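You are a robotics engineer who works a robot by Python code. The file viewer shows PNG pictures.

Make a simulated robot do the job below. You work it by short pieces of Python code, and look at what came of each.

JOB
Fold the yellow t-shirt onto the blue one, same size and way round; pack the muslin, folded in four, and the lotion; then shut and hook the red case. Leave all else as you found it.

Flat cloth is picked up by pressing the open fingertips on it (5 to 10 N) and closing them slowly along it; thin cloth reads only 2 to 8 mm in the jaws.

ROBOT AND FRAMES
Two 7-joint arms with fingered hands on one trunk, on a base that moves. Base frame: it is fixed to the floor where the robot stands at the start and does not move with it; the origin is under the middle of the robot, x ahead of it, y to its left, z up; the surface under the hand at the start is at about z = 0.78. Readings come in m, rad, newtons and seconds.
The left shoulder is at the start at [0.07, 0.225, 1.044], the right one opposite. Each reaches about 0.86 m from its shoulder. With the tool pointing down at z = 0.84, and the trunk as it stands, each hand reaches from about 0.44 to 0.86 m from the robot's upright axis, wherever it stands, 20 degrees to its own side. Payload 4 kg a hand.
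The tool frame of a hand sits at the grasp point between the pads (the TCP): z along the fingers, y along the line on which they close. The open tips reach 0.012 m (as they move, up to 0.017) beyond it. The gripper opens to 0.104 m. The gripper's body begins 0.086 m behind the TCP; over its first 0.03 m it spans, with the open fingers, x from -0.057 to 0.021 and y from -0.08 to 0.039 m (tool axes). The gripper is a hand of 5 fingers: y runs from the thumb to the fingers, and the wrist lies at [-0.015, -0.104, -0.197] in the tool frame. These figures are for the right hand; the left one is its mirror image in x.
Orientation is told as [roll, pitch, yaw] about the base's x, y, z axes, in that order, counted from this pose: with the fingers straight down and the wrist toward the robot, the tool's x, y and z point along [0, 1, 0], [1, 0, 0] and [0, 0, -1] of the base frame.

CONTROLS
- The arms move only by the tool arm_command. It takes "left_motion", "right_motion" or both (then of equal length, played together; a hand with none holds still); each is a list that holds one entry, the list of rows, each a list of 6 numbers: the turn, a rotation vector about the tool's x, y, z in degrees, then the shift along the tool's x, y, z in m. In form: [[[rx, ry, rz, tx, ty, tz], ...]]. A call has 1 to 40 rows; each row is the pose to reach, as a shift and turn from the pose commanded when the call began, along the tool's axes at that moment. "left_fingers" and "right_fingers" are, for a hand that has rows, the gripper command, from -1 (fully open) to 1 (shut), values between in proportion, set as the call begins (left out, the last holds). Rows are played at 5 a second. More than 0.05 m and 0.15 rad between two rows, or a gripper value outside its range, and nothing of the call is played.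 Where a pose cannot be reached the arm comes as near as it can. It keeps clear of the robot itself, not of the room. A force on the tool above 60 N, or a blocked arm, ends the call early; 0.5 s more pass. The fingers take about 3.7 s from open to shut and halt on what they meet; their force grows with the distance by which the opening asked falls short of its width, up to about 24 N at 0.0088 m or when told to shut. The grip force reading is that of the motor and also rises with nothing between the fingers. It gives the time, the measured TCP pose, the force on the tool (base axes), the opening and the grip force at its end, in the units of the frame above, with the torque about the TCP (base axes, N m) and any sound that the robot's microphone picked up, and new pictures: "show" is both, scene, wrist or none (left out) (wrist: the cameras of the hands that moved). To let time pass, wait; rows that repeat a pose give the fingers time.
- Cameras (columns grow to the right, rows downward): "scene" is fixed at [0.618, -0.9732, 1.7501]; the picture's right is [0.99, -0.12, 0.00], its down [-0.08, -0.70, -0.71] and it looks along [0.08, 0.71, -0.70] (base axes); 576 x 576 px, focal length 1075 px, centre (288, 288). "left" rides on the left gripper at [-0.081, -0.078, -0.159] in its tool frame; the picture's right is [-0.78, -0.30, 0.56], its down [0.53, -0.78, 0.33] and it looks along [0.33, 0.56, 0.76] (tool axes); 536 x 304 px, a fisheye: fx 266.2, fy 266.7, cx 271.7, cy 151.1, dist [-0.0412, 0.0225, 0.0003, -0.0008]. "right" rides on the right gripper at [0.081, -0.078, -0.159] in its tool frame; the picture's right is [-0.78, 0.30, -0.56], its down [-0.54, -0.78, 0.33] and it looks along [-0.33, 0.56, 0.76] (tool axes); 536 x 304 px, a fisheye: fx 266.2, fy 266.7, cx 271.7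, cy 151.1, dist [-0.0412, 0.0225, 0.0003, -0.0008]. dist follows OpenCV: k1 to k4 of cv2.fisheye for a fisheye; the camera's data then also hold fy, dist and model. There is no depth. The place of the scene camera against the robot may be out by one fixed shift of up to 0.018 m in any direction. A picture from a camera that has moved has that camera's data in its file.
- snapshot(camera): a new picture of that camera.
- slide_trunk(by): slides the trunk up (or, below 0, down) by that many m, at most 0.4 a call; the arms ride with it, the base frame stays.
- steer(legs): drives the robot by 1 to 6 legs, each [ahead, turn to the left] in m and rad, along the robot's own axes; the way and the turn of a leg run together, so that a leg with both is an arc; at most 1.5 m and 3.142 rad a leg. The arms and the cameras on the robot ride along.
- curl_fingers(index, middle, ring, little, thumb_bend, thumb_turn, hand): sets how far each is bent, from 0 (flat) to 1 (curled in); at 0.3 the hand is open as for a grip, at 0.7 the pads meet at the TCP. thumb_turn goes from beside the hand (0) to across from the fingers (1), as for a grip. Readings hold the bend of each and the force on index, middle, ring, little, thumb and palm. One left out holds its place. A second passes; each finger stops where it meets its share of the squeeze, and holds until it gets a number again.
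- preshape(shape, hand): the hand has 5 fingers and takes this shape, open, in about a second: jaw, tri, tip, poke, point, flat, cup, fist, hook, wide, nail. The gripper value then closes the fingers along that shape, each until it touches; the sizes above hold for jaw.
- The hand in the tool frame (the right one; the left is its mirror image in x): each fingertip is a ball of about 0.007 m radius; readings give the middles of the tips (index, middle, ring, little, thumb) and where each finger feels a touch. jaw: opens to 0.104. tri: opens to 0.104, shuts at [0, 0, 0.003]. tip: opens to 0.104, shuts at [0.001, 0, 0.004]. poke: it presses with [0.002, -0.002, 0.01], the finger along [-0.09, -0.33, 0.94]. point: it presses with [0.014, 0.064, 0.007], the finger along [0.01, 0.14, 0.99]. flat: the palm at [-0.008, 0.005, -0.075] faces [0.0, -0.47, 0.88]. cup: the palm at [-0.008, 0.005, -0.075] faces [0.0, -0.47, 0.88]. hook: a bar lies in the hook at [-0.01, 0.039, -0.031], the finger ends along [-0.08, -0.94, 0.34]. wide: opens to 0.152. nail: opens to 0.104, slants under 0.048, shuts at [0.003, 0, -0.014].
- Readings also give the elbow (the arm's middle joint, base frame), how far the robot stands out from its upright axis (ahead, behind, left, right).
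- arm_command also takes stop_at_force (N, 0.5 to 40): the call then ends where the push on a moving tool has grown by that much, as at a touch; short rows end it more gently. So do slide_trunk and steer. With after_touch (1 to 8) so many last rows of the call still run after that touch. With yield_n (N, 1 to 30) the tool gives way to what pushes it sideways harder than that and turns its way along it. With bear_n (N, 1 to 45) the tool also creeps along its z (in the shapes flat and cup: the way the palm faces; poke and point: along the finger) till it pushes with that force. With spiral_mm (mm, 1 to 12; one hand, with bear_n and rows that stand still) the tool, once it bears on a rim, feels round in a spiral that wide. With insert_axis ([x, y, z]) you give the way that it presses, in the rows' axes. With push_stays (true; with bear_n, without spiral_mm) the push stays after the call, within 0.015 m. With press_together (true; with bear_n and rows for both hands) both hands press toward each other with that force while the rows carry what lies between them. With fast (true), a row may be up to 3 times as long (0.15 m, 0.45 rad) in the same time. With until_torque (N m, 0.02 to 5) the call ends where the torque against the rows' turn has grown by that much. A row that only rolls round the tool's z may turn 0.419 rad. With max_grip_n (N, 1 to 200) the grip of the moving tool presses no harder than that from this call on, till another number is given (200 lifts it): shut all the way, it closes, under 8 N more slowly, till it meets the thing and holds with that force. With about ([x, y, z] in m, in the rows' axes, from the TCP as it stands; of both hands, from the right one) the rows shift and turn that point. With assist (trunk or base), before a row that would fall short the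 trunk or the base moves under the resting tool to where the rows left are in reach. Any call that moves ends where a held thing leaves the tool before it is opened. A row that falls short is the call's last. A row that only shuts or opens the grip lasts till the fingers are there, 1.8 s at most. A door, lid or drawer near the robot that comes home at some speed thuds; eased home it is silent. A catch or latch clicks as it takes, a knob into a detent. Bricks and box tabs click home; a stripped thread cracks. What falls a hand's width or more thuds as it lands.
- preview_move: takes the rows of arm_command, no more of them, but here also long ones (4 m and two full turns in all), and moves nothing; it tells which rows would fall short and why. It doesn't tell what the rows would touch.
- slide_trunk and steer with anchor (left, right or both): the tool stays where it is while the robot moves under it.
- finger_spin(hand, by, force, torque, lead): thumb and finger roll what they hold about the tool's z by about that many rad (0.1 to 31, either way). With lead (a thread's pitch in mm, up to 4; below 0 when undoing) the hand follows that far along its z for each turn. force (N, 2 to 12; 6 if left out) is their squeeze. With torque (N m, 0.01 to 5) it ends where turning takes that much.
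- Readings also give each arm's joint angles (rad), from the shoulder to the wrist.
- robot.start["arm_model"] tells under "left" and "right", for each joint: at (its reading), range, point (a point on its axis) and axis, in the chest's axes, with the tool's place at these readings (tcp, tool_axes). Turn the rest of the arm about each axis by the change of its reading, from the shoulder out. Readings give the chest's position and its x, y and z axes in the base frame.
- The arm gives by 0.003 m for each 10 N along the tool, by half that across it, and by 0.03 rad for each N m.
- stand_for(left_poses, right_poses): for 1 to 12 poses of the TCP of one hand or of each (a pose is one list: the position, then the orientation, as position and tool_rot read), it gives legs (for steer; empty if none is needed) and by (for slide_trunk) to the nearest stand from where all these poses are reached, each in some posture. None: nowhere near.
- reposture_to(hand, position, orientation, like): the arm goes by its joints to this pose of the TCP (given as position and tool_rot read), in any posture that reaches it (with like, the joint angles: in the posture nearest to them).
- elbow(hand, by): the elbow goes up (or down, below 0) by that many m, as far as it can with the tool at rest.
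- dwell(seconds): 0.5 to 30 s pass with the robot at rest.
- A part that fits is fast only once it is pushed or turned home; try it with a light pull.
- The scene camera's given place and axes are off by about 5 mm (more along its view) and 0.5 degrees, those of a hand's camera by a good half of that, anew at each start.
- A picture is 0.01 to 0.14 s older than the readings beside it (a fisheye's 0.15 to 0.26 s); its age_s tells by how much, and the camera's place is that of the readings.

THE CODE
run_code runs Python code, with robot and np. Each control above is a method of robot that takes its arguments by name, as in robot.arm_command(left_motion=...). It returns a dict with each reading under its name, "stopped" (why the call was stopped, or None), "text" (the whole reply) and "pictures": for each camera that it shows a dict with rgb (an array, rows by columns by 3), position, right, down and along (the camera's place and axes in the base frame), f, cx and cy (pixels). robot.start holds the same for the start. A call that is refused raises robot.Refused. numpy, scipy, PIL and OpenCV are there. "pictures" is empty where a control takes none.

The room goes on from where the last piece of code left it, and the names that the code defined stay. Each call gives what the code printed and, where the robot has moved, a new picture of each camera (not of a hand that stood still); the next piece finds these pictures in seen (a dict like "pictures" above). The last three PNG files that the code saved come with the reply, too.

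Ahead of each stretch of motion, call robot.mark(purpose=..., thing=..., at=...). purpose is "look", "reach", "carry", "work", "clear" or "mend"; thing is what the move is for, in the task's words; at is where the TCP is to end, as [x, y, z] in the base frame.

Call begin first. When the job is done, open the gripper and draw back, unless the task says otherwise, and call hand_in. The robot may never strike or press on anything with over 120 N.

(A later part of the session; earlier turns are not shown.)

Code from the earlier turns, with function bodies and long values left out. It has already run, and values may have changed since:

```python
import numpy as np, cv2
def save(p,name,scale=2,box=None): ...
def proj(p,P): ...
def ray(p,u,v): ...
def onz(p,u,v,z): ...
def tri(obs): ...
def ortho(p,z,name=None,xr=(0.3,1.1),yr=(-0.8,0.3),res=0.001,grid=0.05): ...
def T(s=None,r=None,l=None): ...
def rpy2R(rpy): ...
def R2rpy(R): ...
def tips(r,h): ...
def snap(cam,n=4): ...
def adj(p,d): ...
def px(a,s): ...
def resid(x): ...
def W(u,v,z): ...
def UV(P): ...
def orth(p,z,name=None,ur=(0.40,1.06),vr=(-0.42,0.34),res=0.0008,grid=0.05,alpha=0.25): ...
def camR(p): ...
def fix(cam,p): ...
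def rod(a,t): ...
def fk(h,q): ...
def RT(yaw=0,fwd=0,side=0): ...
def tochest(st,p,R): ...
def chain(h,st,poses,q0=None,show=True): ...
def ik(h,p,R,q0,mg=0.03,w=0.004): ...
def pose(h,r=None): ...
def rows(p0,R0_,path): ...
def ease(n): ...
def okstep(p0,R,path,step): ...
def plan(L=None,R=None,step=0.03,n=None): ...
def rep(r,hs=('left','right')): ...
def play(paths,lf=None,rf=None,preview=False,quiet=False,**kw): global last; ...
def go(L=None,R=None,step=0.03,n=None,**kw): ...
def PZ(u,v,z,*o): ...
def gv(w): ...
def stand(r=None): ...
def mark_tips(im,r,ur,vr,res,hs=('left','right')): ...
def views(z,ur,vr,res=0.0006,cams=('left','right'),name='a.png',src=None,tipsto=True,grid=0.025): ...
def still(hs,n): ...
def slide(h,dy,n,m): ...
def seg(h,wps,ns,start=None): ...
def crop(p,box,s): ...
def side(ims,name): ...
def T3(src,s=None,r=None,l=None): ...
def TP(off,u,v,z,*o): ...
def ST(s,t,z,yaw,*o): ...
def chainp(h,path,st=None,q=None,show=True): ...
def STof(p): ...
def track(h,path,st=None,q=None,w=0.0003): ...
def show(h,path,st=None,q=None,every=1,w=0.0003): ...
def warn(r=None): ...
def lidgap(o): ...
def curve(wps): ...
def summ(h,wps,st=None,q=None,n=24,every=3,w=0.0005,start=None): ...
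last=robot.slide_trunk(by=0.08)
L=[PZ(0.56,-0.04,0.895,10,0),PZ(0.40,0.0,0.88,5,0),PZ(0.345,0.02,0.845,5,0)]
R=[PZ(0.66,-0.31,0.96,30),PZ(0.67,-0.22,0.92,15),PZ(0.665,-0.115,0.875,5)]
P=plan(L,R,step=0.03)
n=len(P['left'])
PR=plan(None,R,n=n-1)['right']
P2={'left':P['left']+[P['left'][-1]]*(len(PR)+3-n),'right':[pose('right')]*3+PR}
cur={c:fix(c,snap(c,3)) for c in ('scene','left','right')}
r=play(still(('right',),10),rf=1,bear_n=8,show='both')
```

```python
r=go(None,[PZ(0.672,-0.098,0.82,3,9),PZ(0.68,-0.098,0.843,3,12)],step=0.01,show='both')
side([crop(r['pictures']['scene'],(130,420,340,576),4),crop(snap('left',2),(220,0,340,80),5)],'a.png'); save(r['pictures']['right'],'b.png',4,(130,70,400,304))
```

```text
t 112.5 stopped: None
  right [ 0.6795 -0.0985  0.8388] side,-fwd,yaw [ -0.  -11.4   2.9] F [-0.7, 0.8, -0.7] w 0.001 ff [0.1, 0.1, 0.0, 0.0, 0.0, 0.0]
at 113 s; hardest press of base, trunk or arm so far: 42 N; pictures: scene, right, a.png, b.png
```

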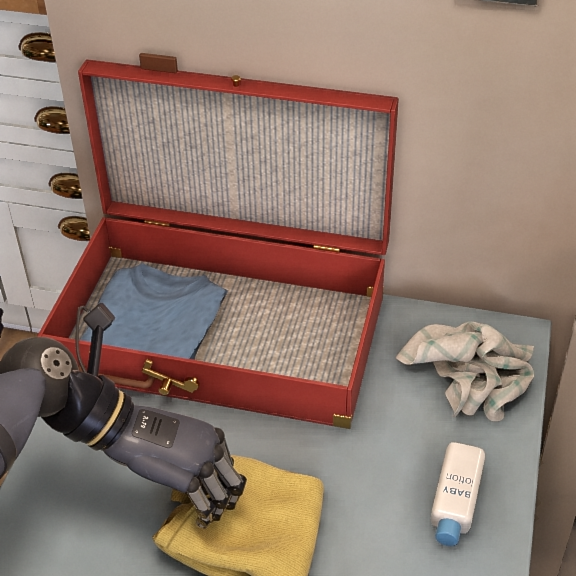

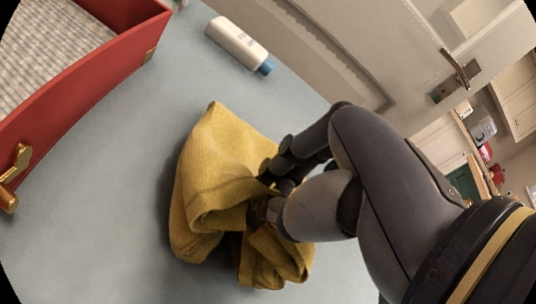

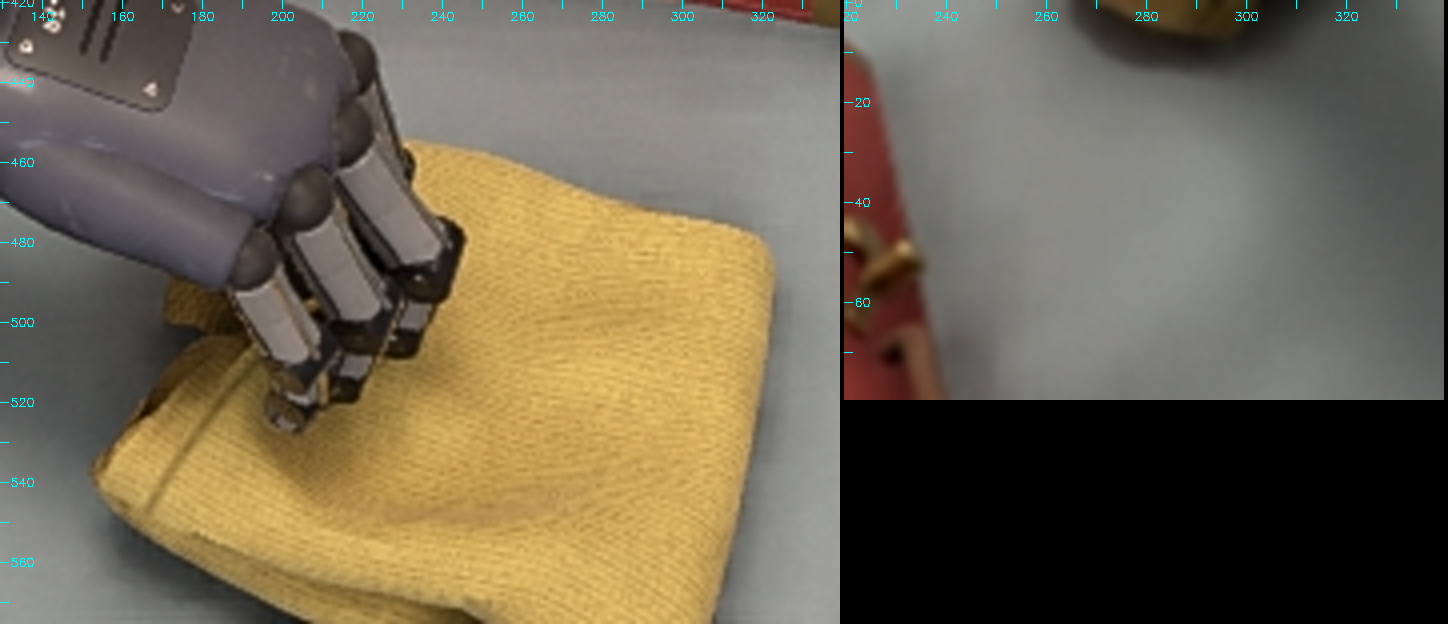

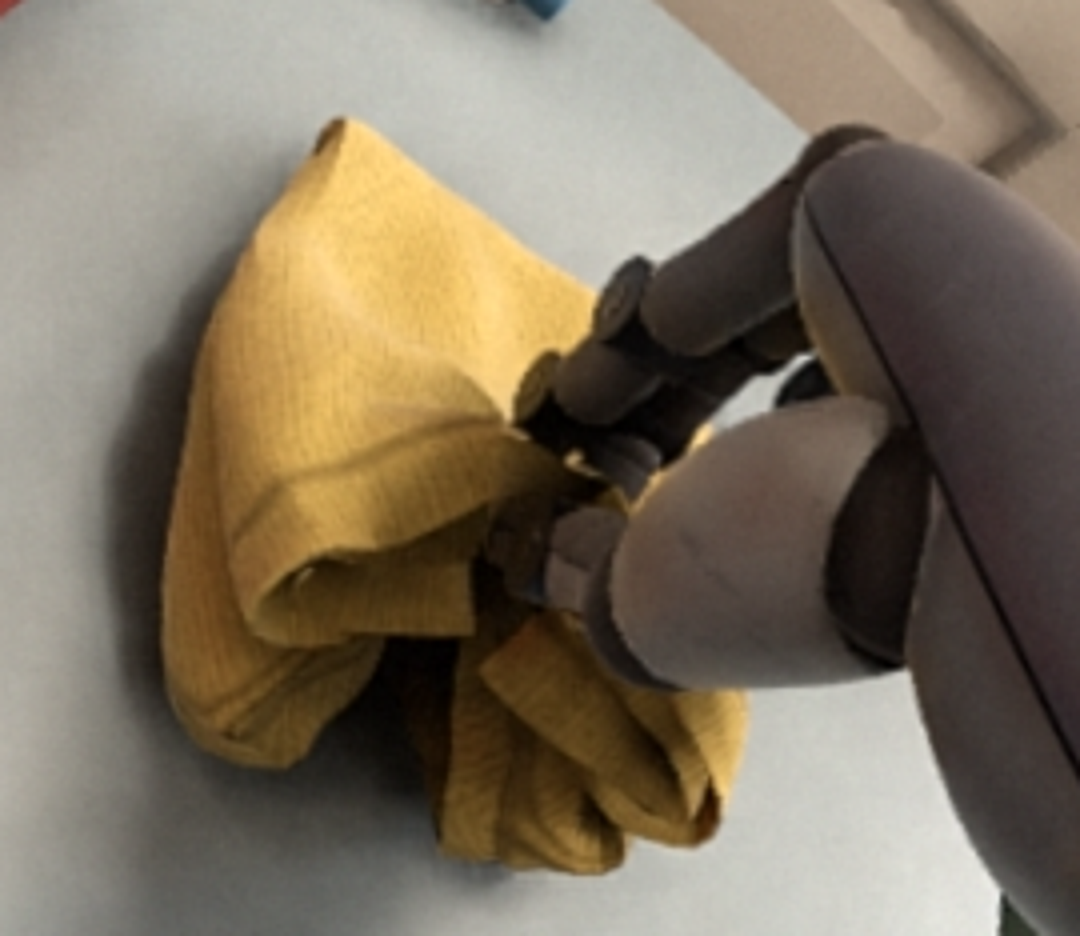

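```python
scB=fix('scene',snap('scene',4))
side([orth(scB,0.792,None,(0.40,0.84),(0.03,0.33),0.0006,grid=0.02,alpha=0.15),orth(scB,0.848,None,(0.40,0.84),(0.03,0.33),0.0006,grid=0.02,alpha=0.15)],'c.png')
R=[PZ(0.705,-0.098,0.89,3,15),PZ(0.72,-0.095,0.95,8,17),PZ(0.69,-0.085,0.995,35,17),PZ(0.60,-0.05,1.01,72,17),PZ(0.545,-0.02,1.02,90,17)]
P=plan(None,R,step=0.022); print(len(P['right'])); play(P,preview=True); show('right',P['right'],every=6)
```

```text
25
every row is in reach
right fingertips at the last pose, as now bent (base frame): [[0.503, -0.19, 1.017], [0.519, -0.194, 1.02], [0.532, -0.208, 1.021], [0.545, -0.215, 1.034], [0.504, -0.205, 1.016]]
right err 0.000 mg 0.68 [ 0.93  0.52 -1.31  1.76  0.11 -1.33  1.36] el [ 0.49 -0.43  1.1 ] wr [ 0.56 -0.13  1.1 ] lidgap 0.350
right err 0.000 mg 0.58 [ 1.05  0.73 -1.32  1.93  0.44 -0.96  0.98] el [ 0.49 -0.49  1.15] wr [ 0.57 -0.19  1.15] lidgap 0.410
right err 0.000 mg 0.53 [ 1.2   0.81 -1.47  1.99  0.96 -0.61  0.39] el [ 0.49 -0.51  1.19] wr [ 0.57 -0.21  1.17] lidgap 0.429
right err 0.000 mg 0.53 [ 1.27  0.75 -1.52  1.98  1.44 -0.58 -0.16] el [ 0.5  -0.49  1.2 ] wr [ 0.56 -0.18  1.18] lidgap 0.404
at 113 s; hardest press of base, trunk or arm so far: 42 N; pictures: scene, c.png
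```

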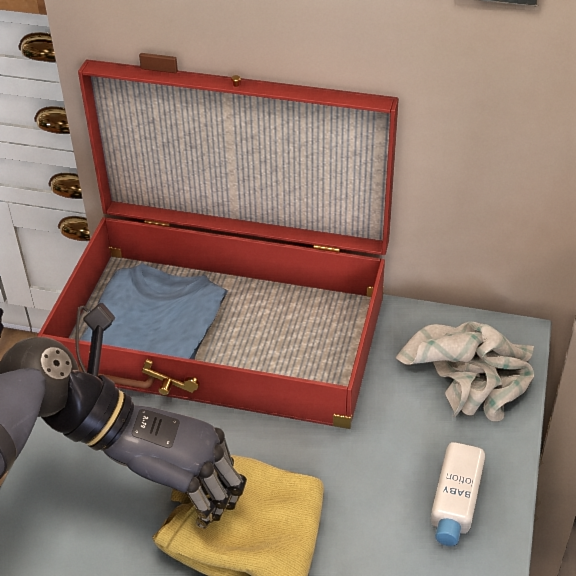

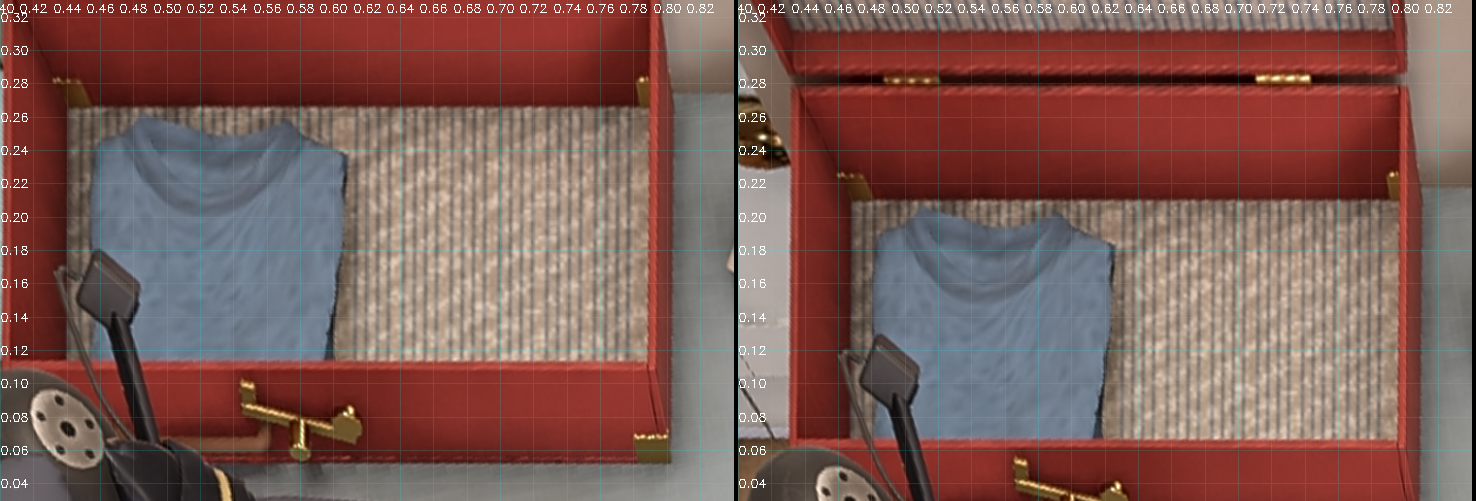

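```python
r=play(P,show='both'); warn()
cur={c:fix(c,snap(c,3)) for c in ('scene','left','right')}
side([crop(cur['scene'],(20,230,260,480),4)],'a.png'); save(cur['right'],'b.png',2.5); save(cur['left'],'c.png',2.5)
```

```text
t 118.1 stopped: None
  right [ 0.5437 -0.0189  1.0183] side,-fwd,yaw [ -0.4 -16.7  90.4] F [0.8, -0.1, -0.6] w 0.0008 ff [0.0, 0.1, 0.0, 0.1, 0.0, 0.1]
at 122 s; hardest press of base, trunk or arm so far: 42 N; pictures: scene, right, a.png, b.png, c.png
```

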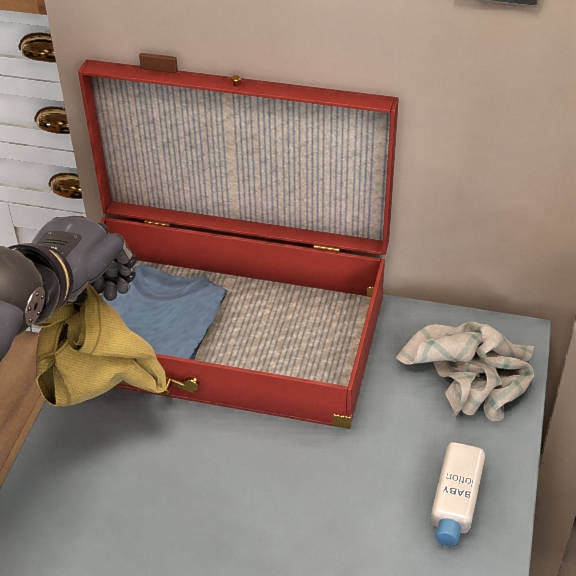

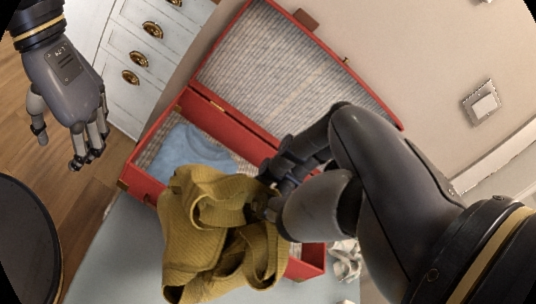

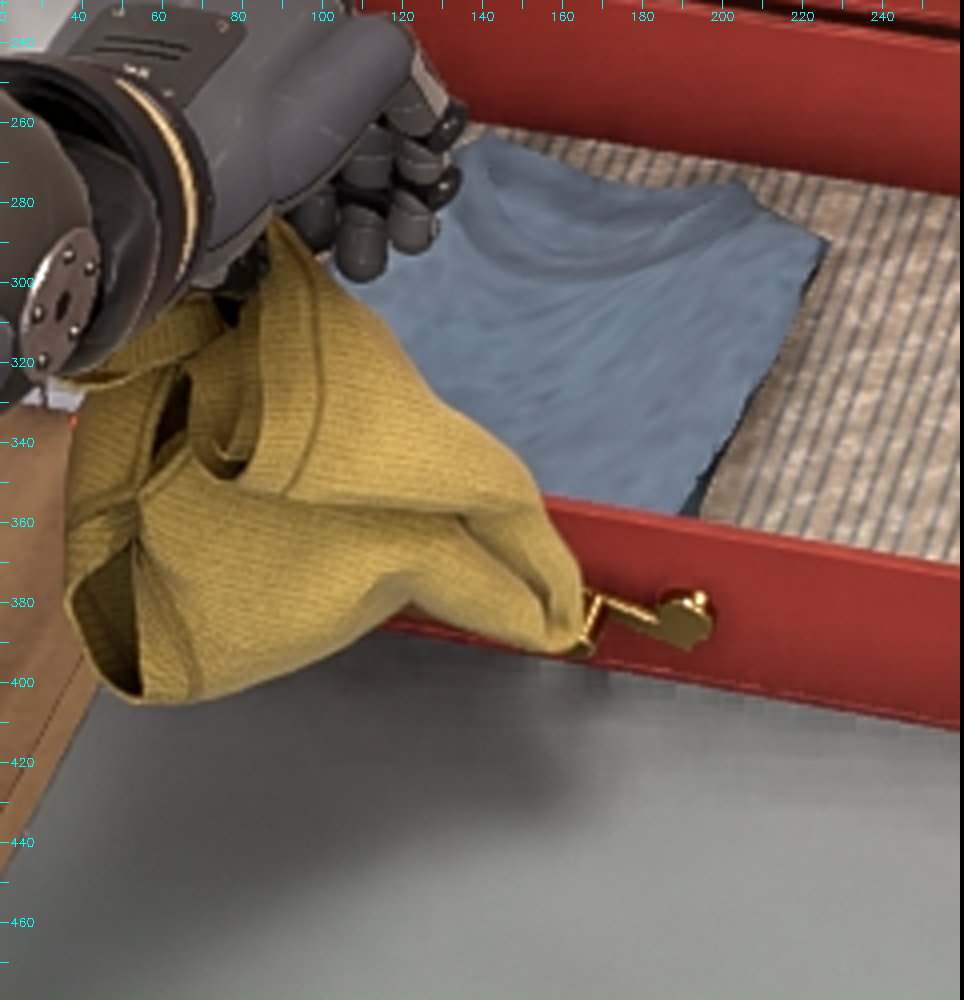

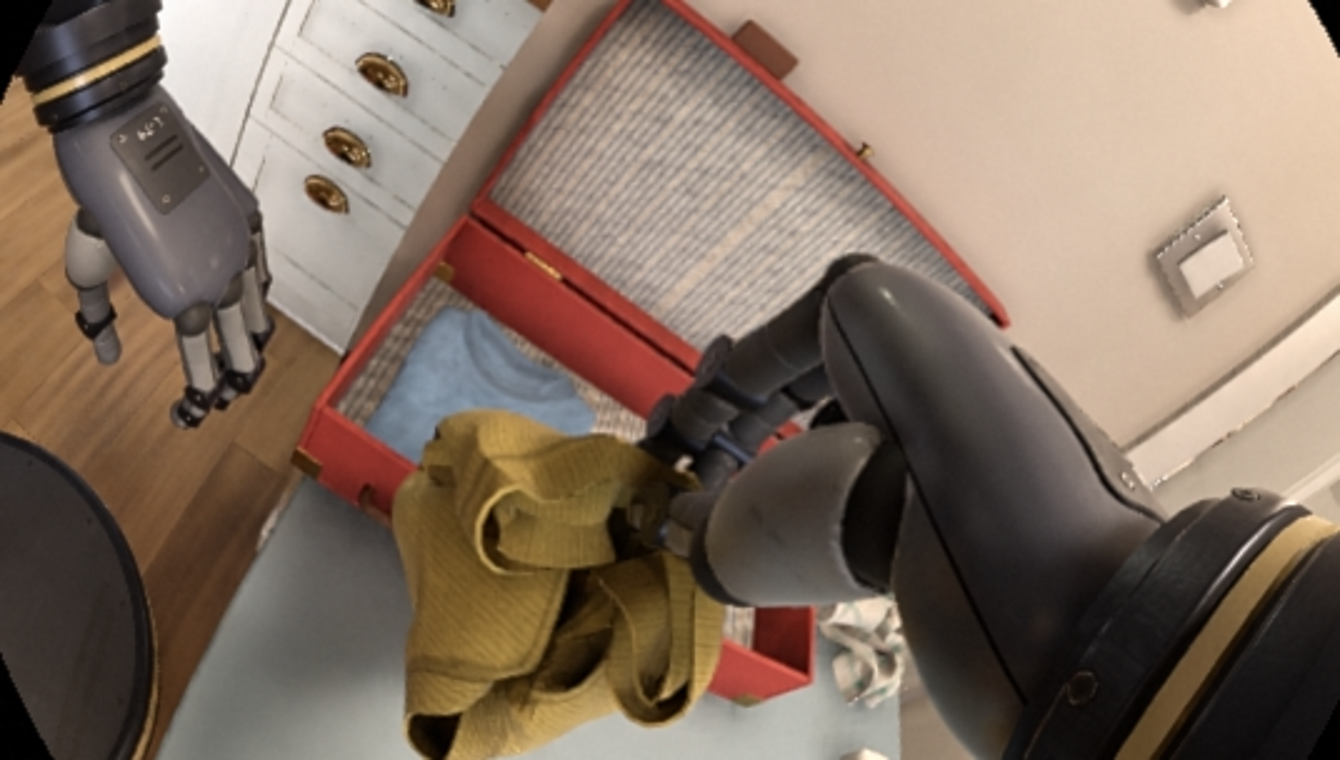

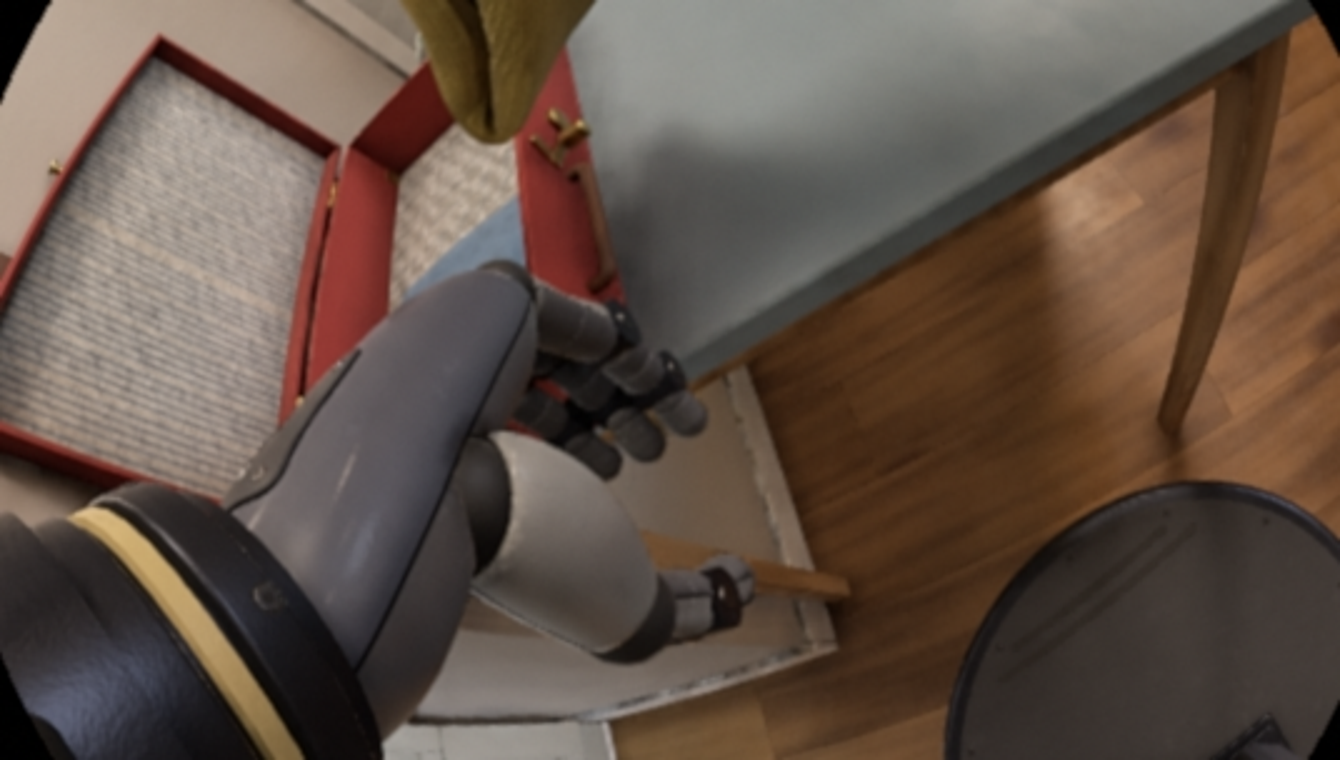

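```python
for z in (0.86,0.87,0.88,0.89,0.90): print(z,'far corner',UV(onz(cur['scene'],163,391,z)),'left cam corner',UV(onz(cur['left'],196,55,z)),'right cam',UV(onz(cur['right'],176,172,z)))
print('corner seen by left and right',T3(cur,None,(176,172),(196,55)))
print('collar tip',T3(cur,(54,363),(183,291),None))
print('neck low',T3(cur,(55,404),(170,304),None))
print('far hem corner',T3(cur,(78,349),(265,289),None))
print(UV(tips(last,'right')))
```

```text
0.86 far corner [0.6028 0.0053 0.86  ] left cam corner [0.5677 0.0751 0.86  ] right cam [0.4948 0.0855 0.86  ]
0.87 far corner [ 0.6063 -0.0025  0.87  ] left cam corner [0.5473 0.0654 0.87  ] right cam [0.4937 0.0778 0.87  ]
0.88 far corner [ 0.6097 -0.0103  0.88  ] left cam corner [0.5269 0.0558 0.88  ] right cam [0.4927 0.07   0.88  ]
0.89 far corner [ 0.6131 -0.0182  0.89  ] left cam corner [0.5065 0.0461 0.89  ] right cam [0.4916 0.0623 0.89  ]
0.9 far corner [ 0.6166 -0.026   0.9   ] left cam corner [0.4861 0.0365 0.9   ] right cam [0.4905 0.0546 0.9   ]
corner seen by left and right (array([0.4904, 0.0443, 0.9019]), array([0.007, 0.007]))
collar tip (array([ 0.5253, -0.0825,  0.9745]), array([0.0081, 0.0081]))
neck low (array([ 0.5278, -0.0923,  0.9322]), array([0.0017, 0.0017]))
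far hem corner (array([ 0.5605, -0.0789,  1.0094]), array([0.0011, 0.0011]))
[[ 0.5374 -0.0056  1.017 ]
 [ 0.5544 -0.0054  1.0195]
 [ 0.5709 -0.0126  1.0203]
 [ 0.5855 -0.0151  1.0327]
 [ 0.5433 -0.0185  1.0154]]
at 122 s; hardest press of base, trunk or arm so far: 42 N; pictures: none, as the robot has not moved
```

```python
R=[PZ(0.536,-0.016,0.985,103,14),PZ(0.533,0.0,0.967,105,12),PZ(0.532,0.05,0.965,104,8),PZ(0.531,0.11,0.955,100,2),PZ(0.53,0.155,0.922,95,-5),PZ(0.53,0.178,0.882,92,-10)]
P=plan(None,R,step=0.018); print(len(P['right'])); play(P,preview=True); show('right',P['right'],every=5)
```

```text
17
every row is in reach
right fingertips at the last pose, as now bent (base frame): [[0.557, -0.002, 0.876], [0.573, -0.006, 0.878], [0.586, -0.017, 0.882], [0.602, -0.018, 0.894], [0.559, -0.015, 0.881]]
right err 0.000 mg 0.69 [ 1.27  0.64 -1.58  1.82  1.79 -0.67 -0.66] el [ 0.52 -0.45  1.19] wr [ 0.58 -0.15  1.15] lidgap 0.376
right err 0.000 mg 0.63 [ 1.35  0.23 -1.66  1.54  1.56 -0.74 -0.32] el [ 0.54 -0.32  1.2 ] wr [ 0.57 -0.02  1.15] lidgap 0.238
right err 0.000 mg 0.28 [ 1.3  -0.13 -1.72  1.13  1.45 -0.84 -0.15] el [ 0.51 -0.21  1.18] wr [0.55 0.09 1.11] lidgap 0.130
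at 123 s; hardest press of base, trunk or arm so far: 42 N; pictures: scene
```

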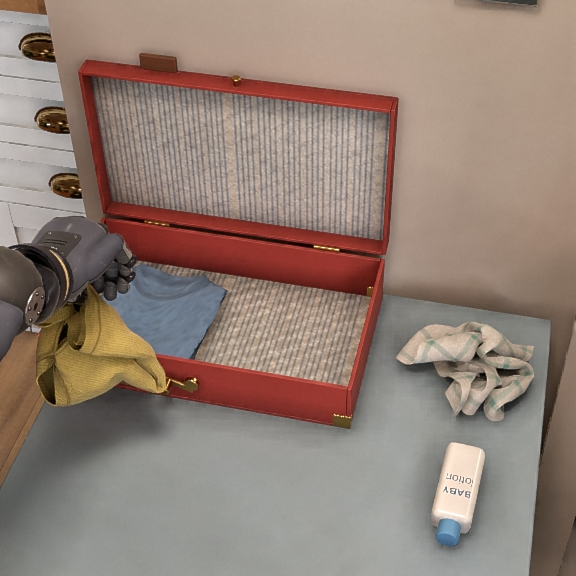

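```python
r=play(P,show='both'); warn()
cur={c:fix(c,snap(c,3)) for c in ('scene','left','right')}
side([crop(cur['scene'],(20,200,280,430),4)],'a.png'); save(cur['right'],'b.png',2.5); save(cur['left'],'c.png',2.5)
```

```text
t 126.8 stopped: None
  right [0.5305 0.1778 0.8826] side,-fwd,yaw [ 0.1  9.6 92. ] F [-0.9, 0.3, 0.0] w 0.0008 ff [0.0, 0.1, 0.0, 0.0, 0.1, 0.0]
at 127 s; hardest press of base, trunk or arm so far: 42 N; pictures: scene, right, a.png, b.png, c.png
```

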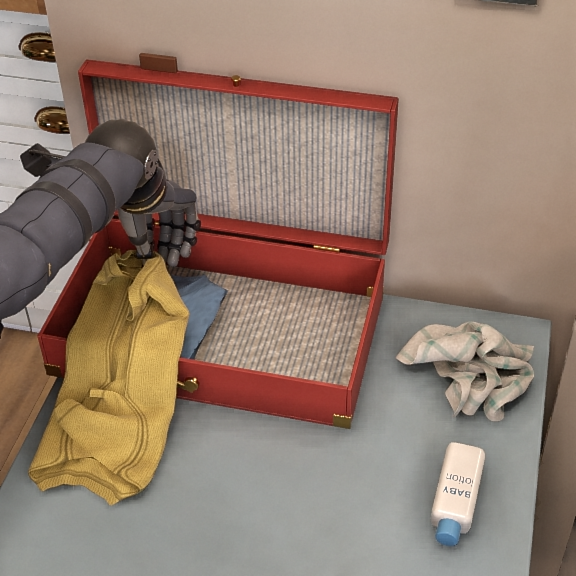

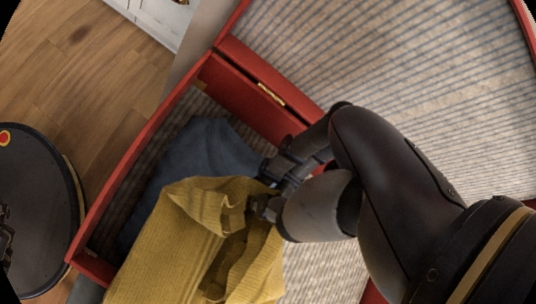

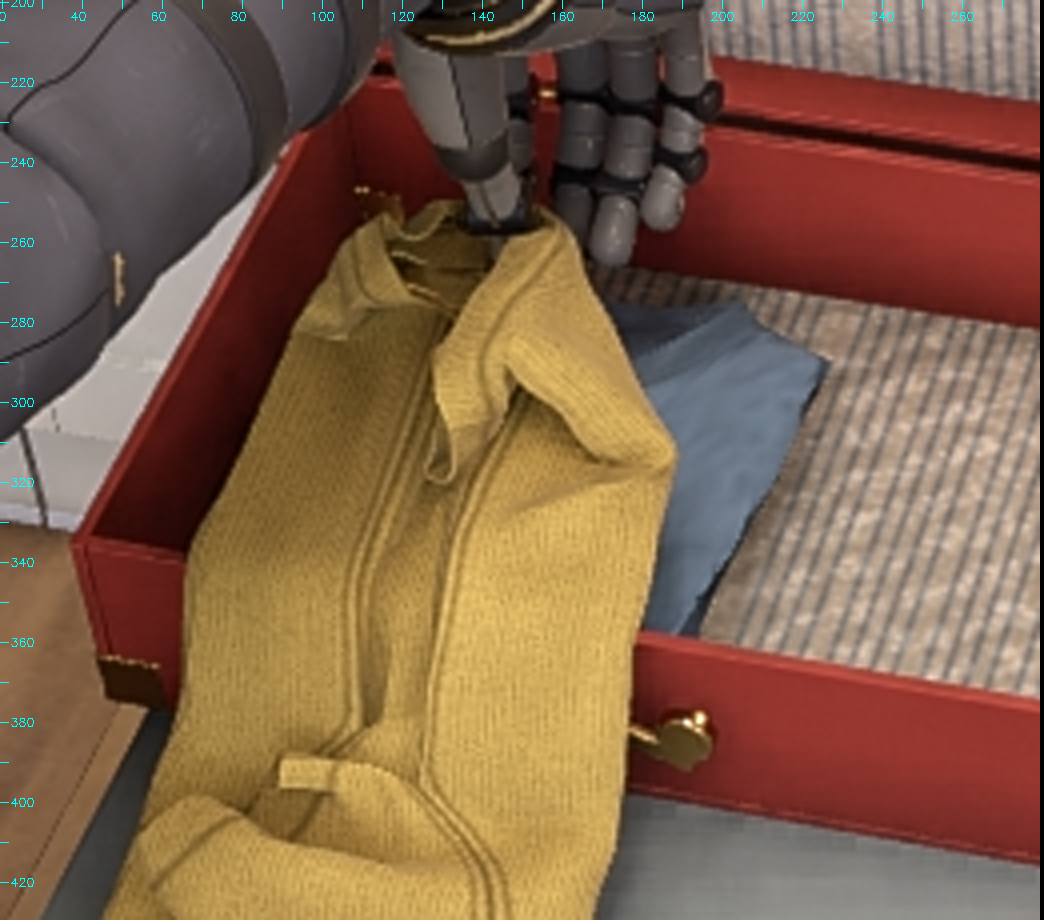

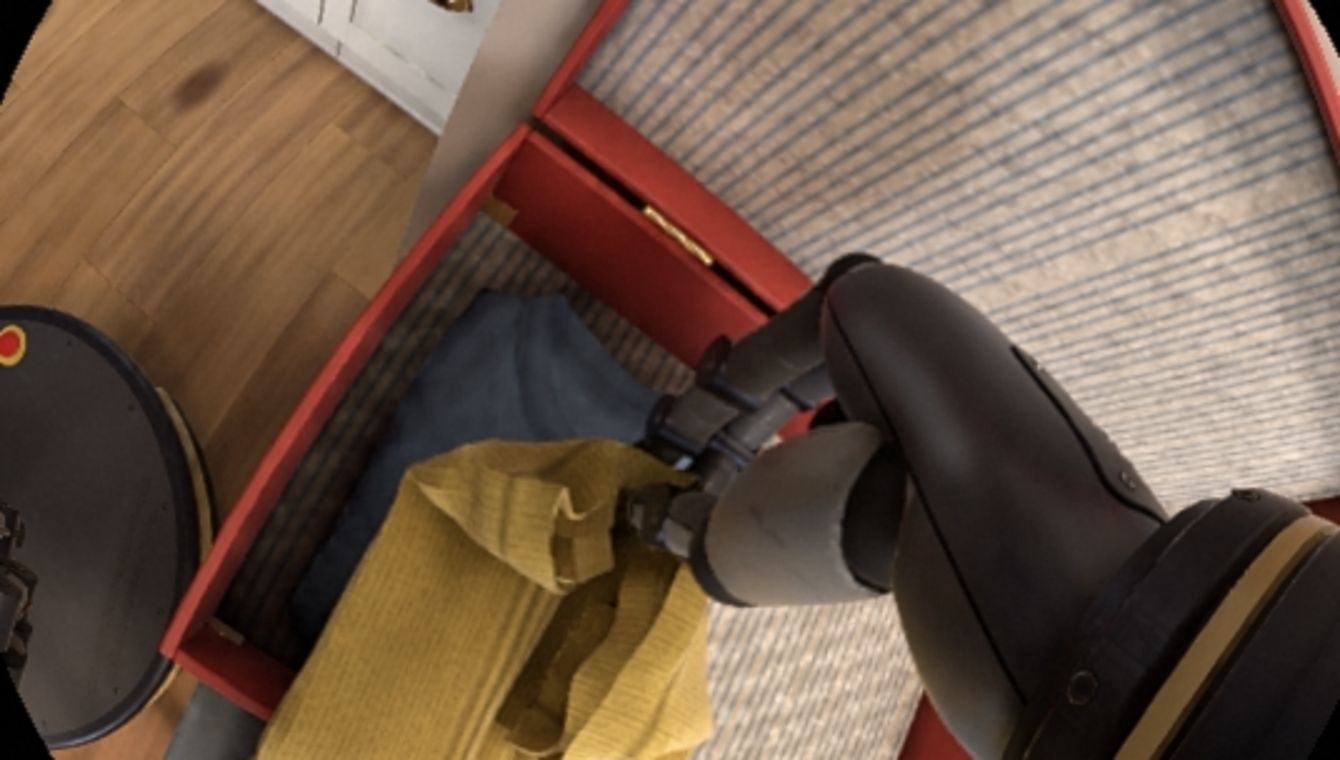

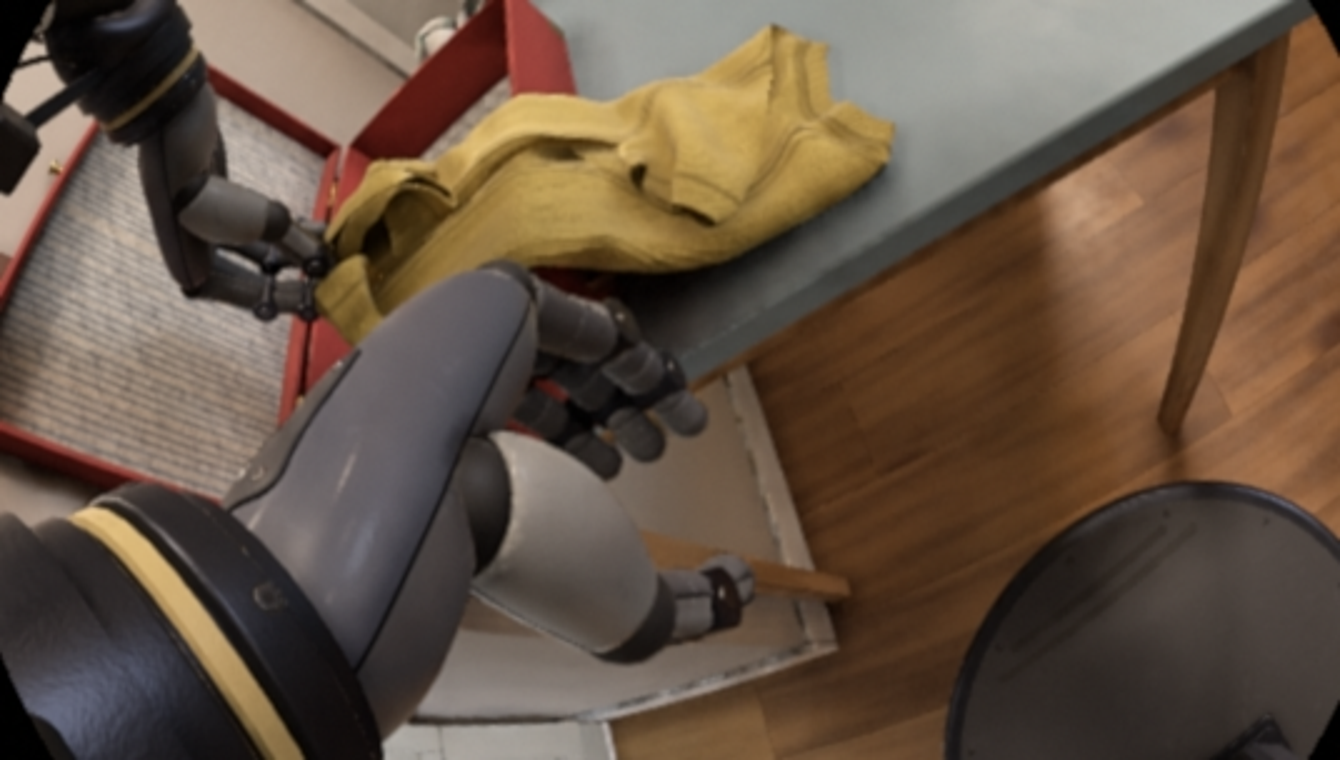

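```python
for nm,(a,b,z) in {'rim near':(66,338,0.852),'rim far':(179,355,0.852),'collar near':(41,490,0.785),'collar far':(112,505,0.785),'sh near':(29,472,0.79),'sh far':(144,488,0.785)}.items(): print(nm,UV(onz(cur['scene'],a,b,z)))
R=[PZ(0.532,0.205,0.855,91,-7),PZ(0.533,0.224,0.818,90,-2)]
P=plan(None,R,step=0.014); play(P,preview=True); show('right',P['right'],every=3)
```

```text
rim near [0.4669 0.0628 0.852 ]
rim far [0.6015 0.0662 0.852 ]
collar near [ 0.4905 -0.0986  0.785 ]
collar far [ 0.5723 -0.0998  0.785 ]
sh near [ 0.4707 -0.0824  0.79  ]
sh far [ 0.5988 -0.0714  0.785 ]
right hand would fall short: row 5, 6 (row 5: the arm would meet the robot's body; short by 0.009 m and 0.017 rad; the last pose is in reach with the trunk moved by -0.1 m; with assist the robot looks for a place from which the rows are in reach)
right fingertips at the last pose, as now bent (base frame): [[0.575, 0.041, 0.812], [0.591, 0.036, 0.814], [0.604, 0.025, 0.818], [0.619, 0.022, 0.831], [0.577, 0.027, 0.816]]
right err 0.000 mg 0.12 [ 1.12 -0.28 -1.61  0.83  1.34 -0.84 -0.28] el [ 0.47 -0.17  1.14] wr [0.55 0.13 1.06] lidgap 0.096
right err 0.000 mg 0.05 [ 1.02 -0.35 -1.57  0.65  1.35 -0.71 -0.44] el [ 0.45 -0.15  1.12] wr [0.55 0.13 1.02] lidgap 0.096
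at 127 s; hardest press of base, trunk or arm so far: 42 N; pictures: scene
```

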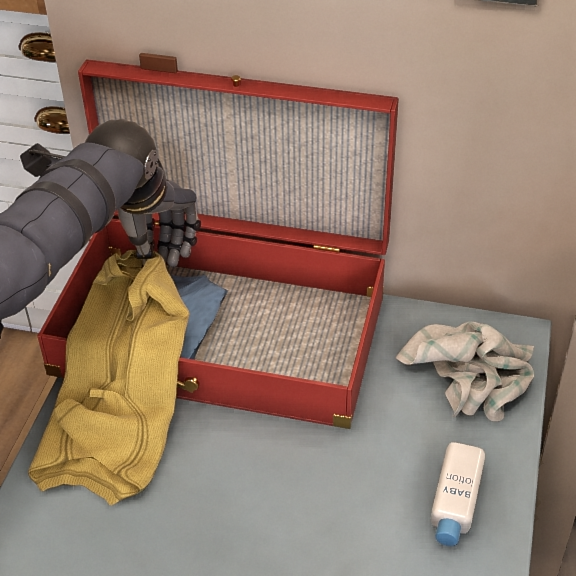

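```python
s0=stand()
Rq=[PZ(0.533,0.224,0.818,90,-2),PZ(0.56,0.15,0.92,100),PZ(0.588,-0.03,0.86,112),PZ(0.588,-0.03,0.795,112),PZ(0.588,0.07,0.96,110),PZ(0.588,0.228,0.83,105,-5)]
Lq=[PZ(0.42,-0.02,0.87,25),PZ(0.482,-0.03,0.83,35),PZ(0.482,-0.03,0.795,35),PZ(0.48,0.07,0.96,35),PZ(0.478,0.228,0.83,35,-5)]
for hd,zc in ((25,1.27),(35,1.27),(35,1.2),(45,1.27)):
    st=(s0[0],s0[1],hd,zc); print('stand',np.round(st,2))
    summ('left',Lq,st,n=30,w=0.001); summ('right',Rq,st,n=30,w=0.001)
```

```text
stand [ 0.1  -0.13 25.    1.27]
  left (e0.000 m0.24 g0.20) (e0.000 m0.30 g0.24) (e0.000 m0.32 g0.24) (e0.000 m0.36 g0.23) (e0.000 m0.31 g0.22) (e0.000 m0.15 g0.20) (e0.000 m0.11 g0.18) (e0.000 m0.16 g0.14) (e0.000 m0.30 g0.09) (e0.000 m0.56 g0.04) | q [ 0.18  0.33 -0.49  1.88  0.02 -1.45  0.71] el [0.1  0.22 0.96]
  right (e0.000 m0.42 g0.09) (e0.000 m0.57 g0.13) (e0.000 m0.79 g0.20) (e0.000 m0.86 g0.30) (e0.000 m0.92 g0.34) (e0.000 m1.01 g0.34) (e0.000 m0.89 g0.29) (e0.000 m0.86 g0.23) (e0.000 m0.65 g0.16) (e0.000 m0.26 g0.07) | q [ 1.06 -0.14 -1.29  0.6   1.41 -0.93 -0.84] el [ 0.49 -0.12  1.12]
stand [ 0.1  -0.13 35.    1.27]
  left (e0.000 m0.33 g0.22) (e0.000 m0.32 g0.24) (e0.000 m0.27 g0.24) (e0.000 m0.29 g0.23) (e0.000 m0.32 g0.21) (e0.000 m0.14 g0.18) (e0.000 m0.09 g0.15) (e0.000 m0.17 g0.11) (e0.000 m0.35 g0.07) (e0.000 m0.64 g0.03) | q [ 0.6   0.44 -1.07  1.74  0.25 -1.37  1.05] el [0.11 0.3  1.02]
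  right (e0.000 m0.68 g0.09) (e0.000 m0.82 g0.13) (e0.000 m0.83 g0.20) (e0.000 m0.71 g0.30) (e0.000 m0.78 g0.34) (e0.000 m0.86 g0.34) (e0.000 m0.73 g0.29) (e0.000 m0.81 g0.23) (e0.000 m0.91 g0.16) (e0.000 m0.58 g0.07) | q [ 0.99  0.18 -1.24  0.97  1.3  -0.93 -0.61] el [ 0.54 -0.15  1.1 ]
stand [ 0.1  -0.13 35.    1.2 ]
  left (e0.000 m0.15 g0.19) (e0.000 m0.09 g0.23) (e0.000 m0.20 g0.23) (e0.000 m0.24 g0.23) (e0.000 m0.15 g0.21) (e0.000 m0.03 g0.22) (e0.000 m0.03 g0.19) (e0.000 m0.03 g0.15) (e0.000 m0.13 g0.09) (e0.000 m0.39 g0.03) | q [ 0.47  0.29 -0.73  1.87  0.15 -1.61  0.77] el [0.12 0.25 0.92]
  right (e0.000 m0.73 g0.09) (e0.000 m0.85 g0.13) (e0.000 m0.75 g0.20) (e0.000 m0.61 g0.30) (e0.000 m0.64 g0.34) (e0.000 m0.70 g0.34) (e0.000 m0.65 g0.29) (e0.000 m0.75 g0.23) (e0.000 m0.88 g0.16) (e0.000 m0.66 g0.07) | q [ 1.11  0.25 -1.3   1.14  1.35 -1.   -0.46] el [ 0.57 -0.16  1.06]
stand [ 0.1  -0.13 45.    1.27]
  left (e0.000 m0.42 g0.23) (e0.000 m0.35 g0.25) (e0.000 m0.19 g0.24) (e0.000 m0.20 g0.23) (e0.000 m0.23 g0.21) (e0.000 m0.19 g0.16) (e0.000 m0.19 g0.11) (e0.000 m0.37 g0.07) (e0.000 m0.57 g0.05) (e0.000 m0.71 g0.02) | q [ 0.98  0.31 -1.55  1.58  0.47 -1.21  1.27] el [0.13 0.33 1.09]
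  right (e0.000 m0.92 g0.09) (e0.000 m0.86 g0.13) (e0.000 m0.68 g0.20) (e0.000 m0.58 g0.30) (e0.000 m0.66 g0.34) (e0.000 m0.74 g0.34) (e0.000 m0.59 g0.29) (e0.000 m0.65 g0.23) (e0.000 m0.86 g0.16) (e0.000 m0.85 g0.07) | q [ 0.91  0.45 -1.17  1.22  1.24 -0.92 -0.46] el [ 0.58 -0.15  1.09]
at 127 s; hardest press of base, trunk or arm so far: 42 N; pictures: none, as the robot has not moved
```

```python
robot.mark(purpose='mend',thing='yellow t-shirt: lay its hem half on the blue one',at=W(0.533,0.224,0.818).tolist())
last=robot.steer(legs=[[0,0.36]],anchor='right'); rep(last); warn(); print(stand())
R=[PZ(0.532,0.205,0.855,91,-7),PZ(0.533,0.222,0.818,90,-2)]
P=plan(None,R,step=0.014)
pv=robot.preview_move(right_motion=[rows(*pose('right'),P['right'])])['text']; print(pv[:80])
if pv.startswith('every'):
    r=play(P,show='both'); warn()
    cur={c:fix(c,snap(c,3)) for c in ('scene','left','right')}
    side([crop(cur['scene'],(10,220,270,500),4)],'a.png'); save(cur['right'],'b.png',2.5)
```

```text
t 131.0 stopped: None
  left [0.2767 0.0949 0.8449] side,-fwd,yaw [-0.  -0.3 25.7] F [-1.5, 1.8, -0.1] w 0.0406 ff [0.1, 0.1, 0.0, 0.1, 0.1, 0.1]
  right [0.5296 0.1793 0.8822] side,-fwd,yaw [ 0.1  9.9 92.1] F [-0.6, 1.5, 0.6] w 0.0008 ff [0.0, 0.0, 0.0, 0.1, 0.0, 0.0]
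(np.float64(0.1098), np.float64(-0.131), np.float64(32.77695883141736), 1.2746)
every row is in reach
right fingertips at the last pose, as now bent (base frame
t 132.8 stopped: None
  right [0.5328 0.2213 0.8189] side,-fwd,yaw [ 0.1  1.8 90. ] F [0.0, -0.8, 1.2] w 0.0006 ff [0.1, 0.8, 0.0, 0.0, 0.0, 0.1]
at 133 s; hardest press of base, trunk or arm so far: 42 N; pictures: scene, right, left, a.png, b.png
```

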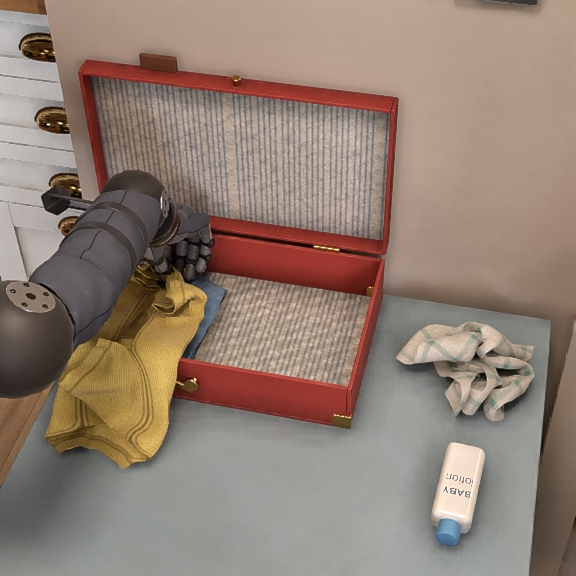

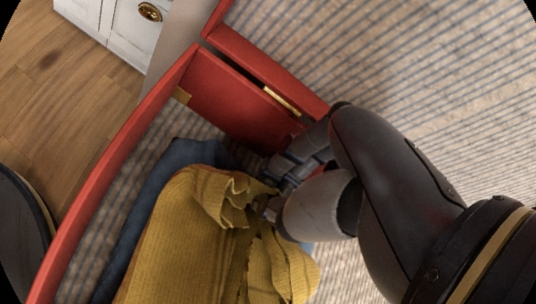

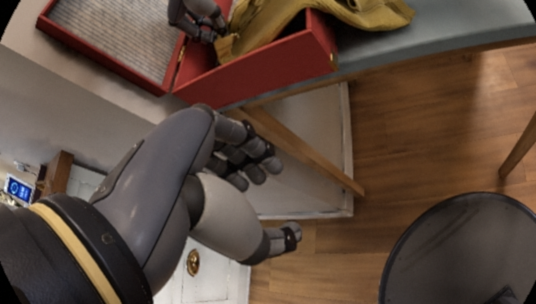

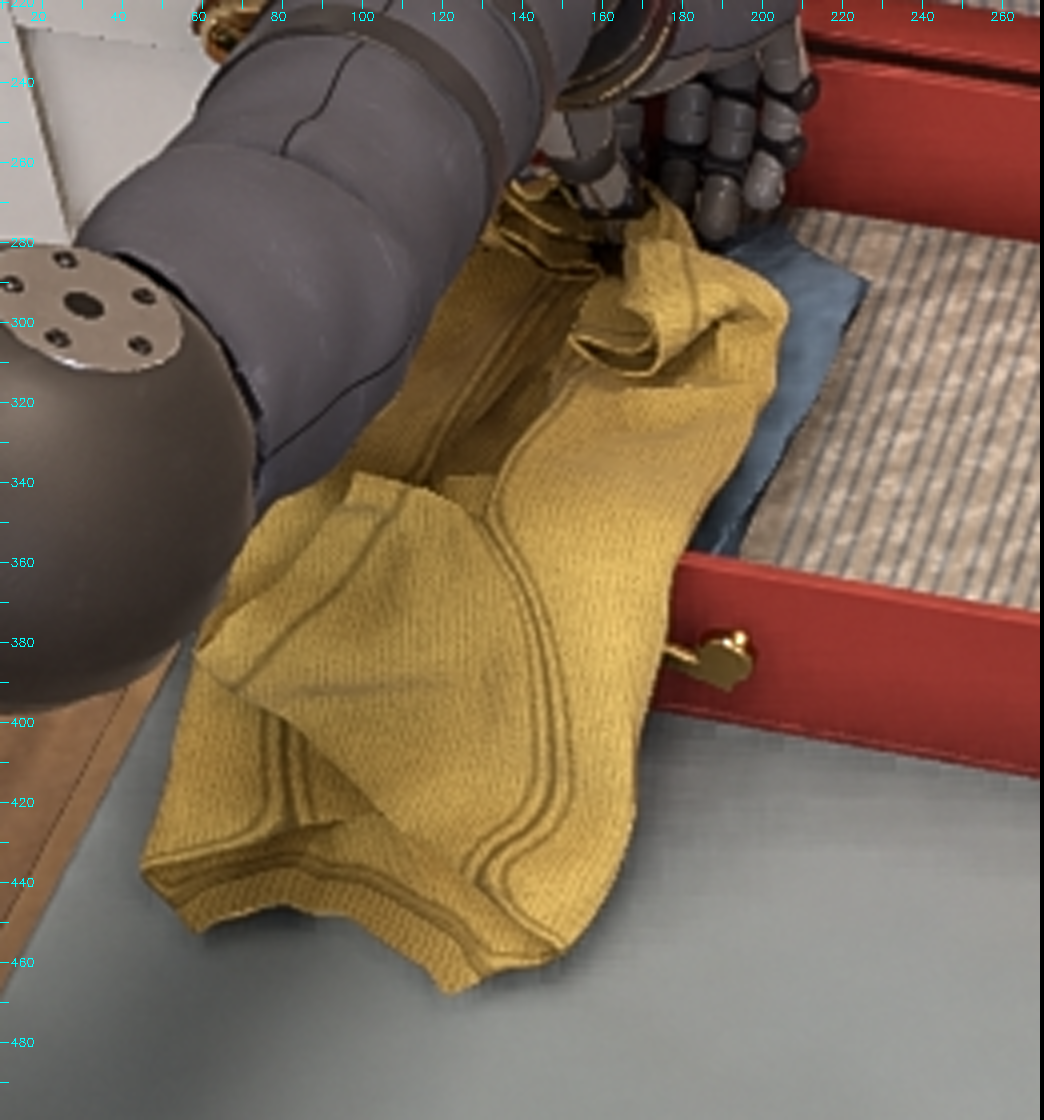

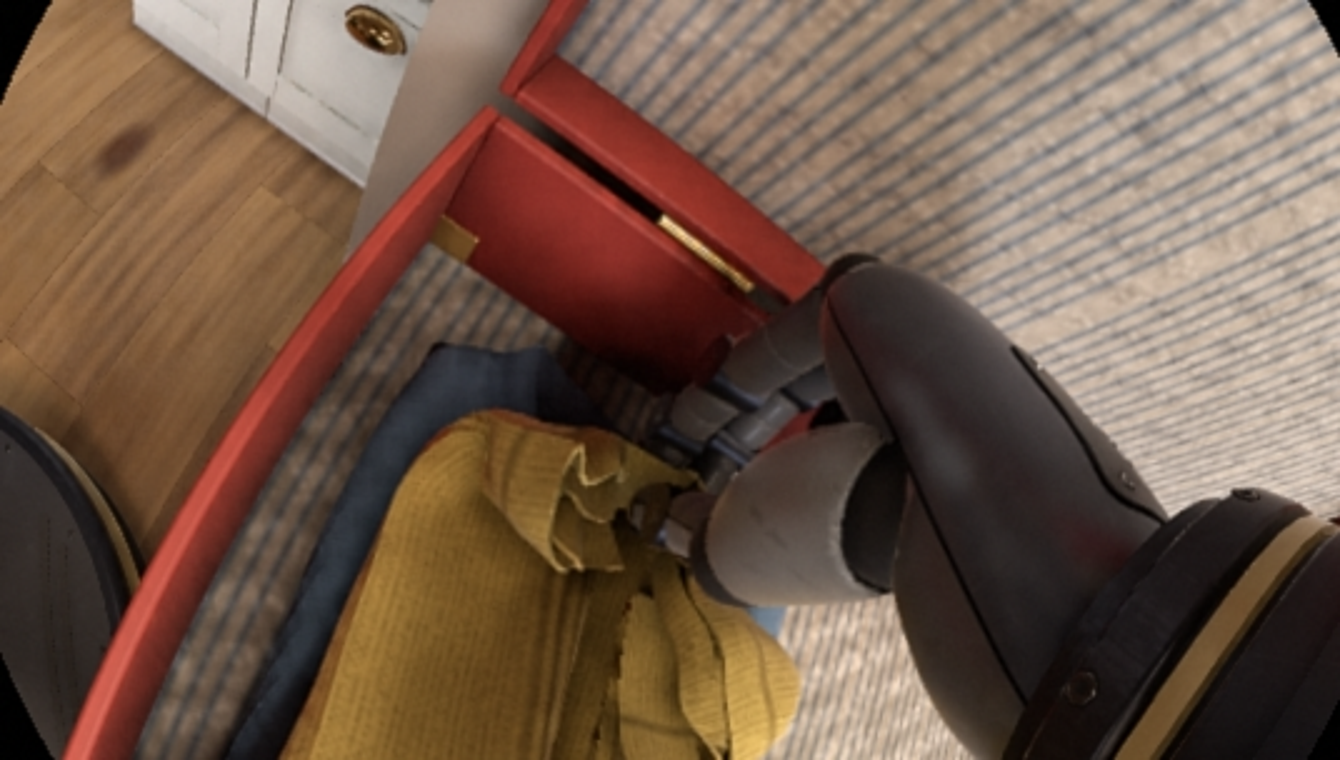

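```python
robot.mark(purpose='clear',thing='yellow t-shirt',at=W(0.56,0.17,0.90).tolist())
P={'right':seg('right',[PZ(0.533,0.219,0.820,90,5),PZ(0.533,0.213,0.826,90,14),PZ(0.536,0.208,0.865,90,14),PZ(0.565,0.17,0.905,92,8)],[2,4,3,3])}
r=play(P,rf=gv(0.028),show='both'); warn()
cur={c:fix(c,snap(c,3)) for c in ('scene','left','right')}
side([crop(cur['scene'],(10,220,270,500),4)],'a.png'); save(cur['right'],'b.png',2.5)
side([orth(cur[c],0.805,None,(0.42,0.66),(0.04,0.30),0.0004,grid=0.02,alpha=0.15) for c in ('scene','right')],'c.png')
```

```text
t 136.0 stopped: None
  right [0.5648 0.1706 0.9042] side,-fwd,yaw [ 0.  -8.  91.9] F [0.7, 1.5, -0.9] w 0.0293 ff [0.1, 0.1, 0.1, 0.0, 0.0, 0.1]
at 136 s; hardest press of base, trunk or arm so far: 42 N; pictures: scene, right, a.png, b.png, c.png
```

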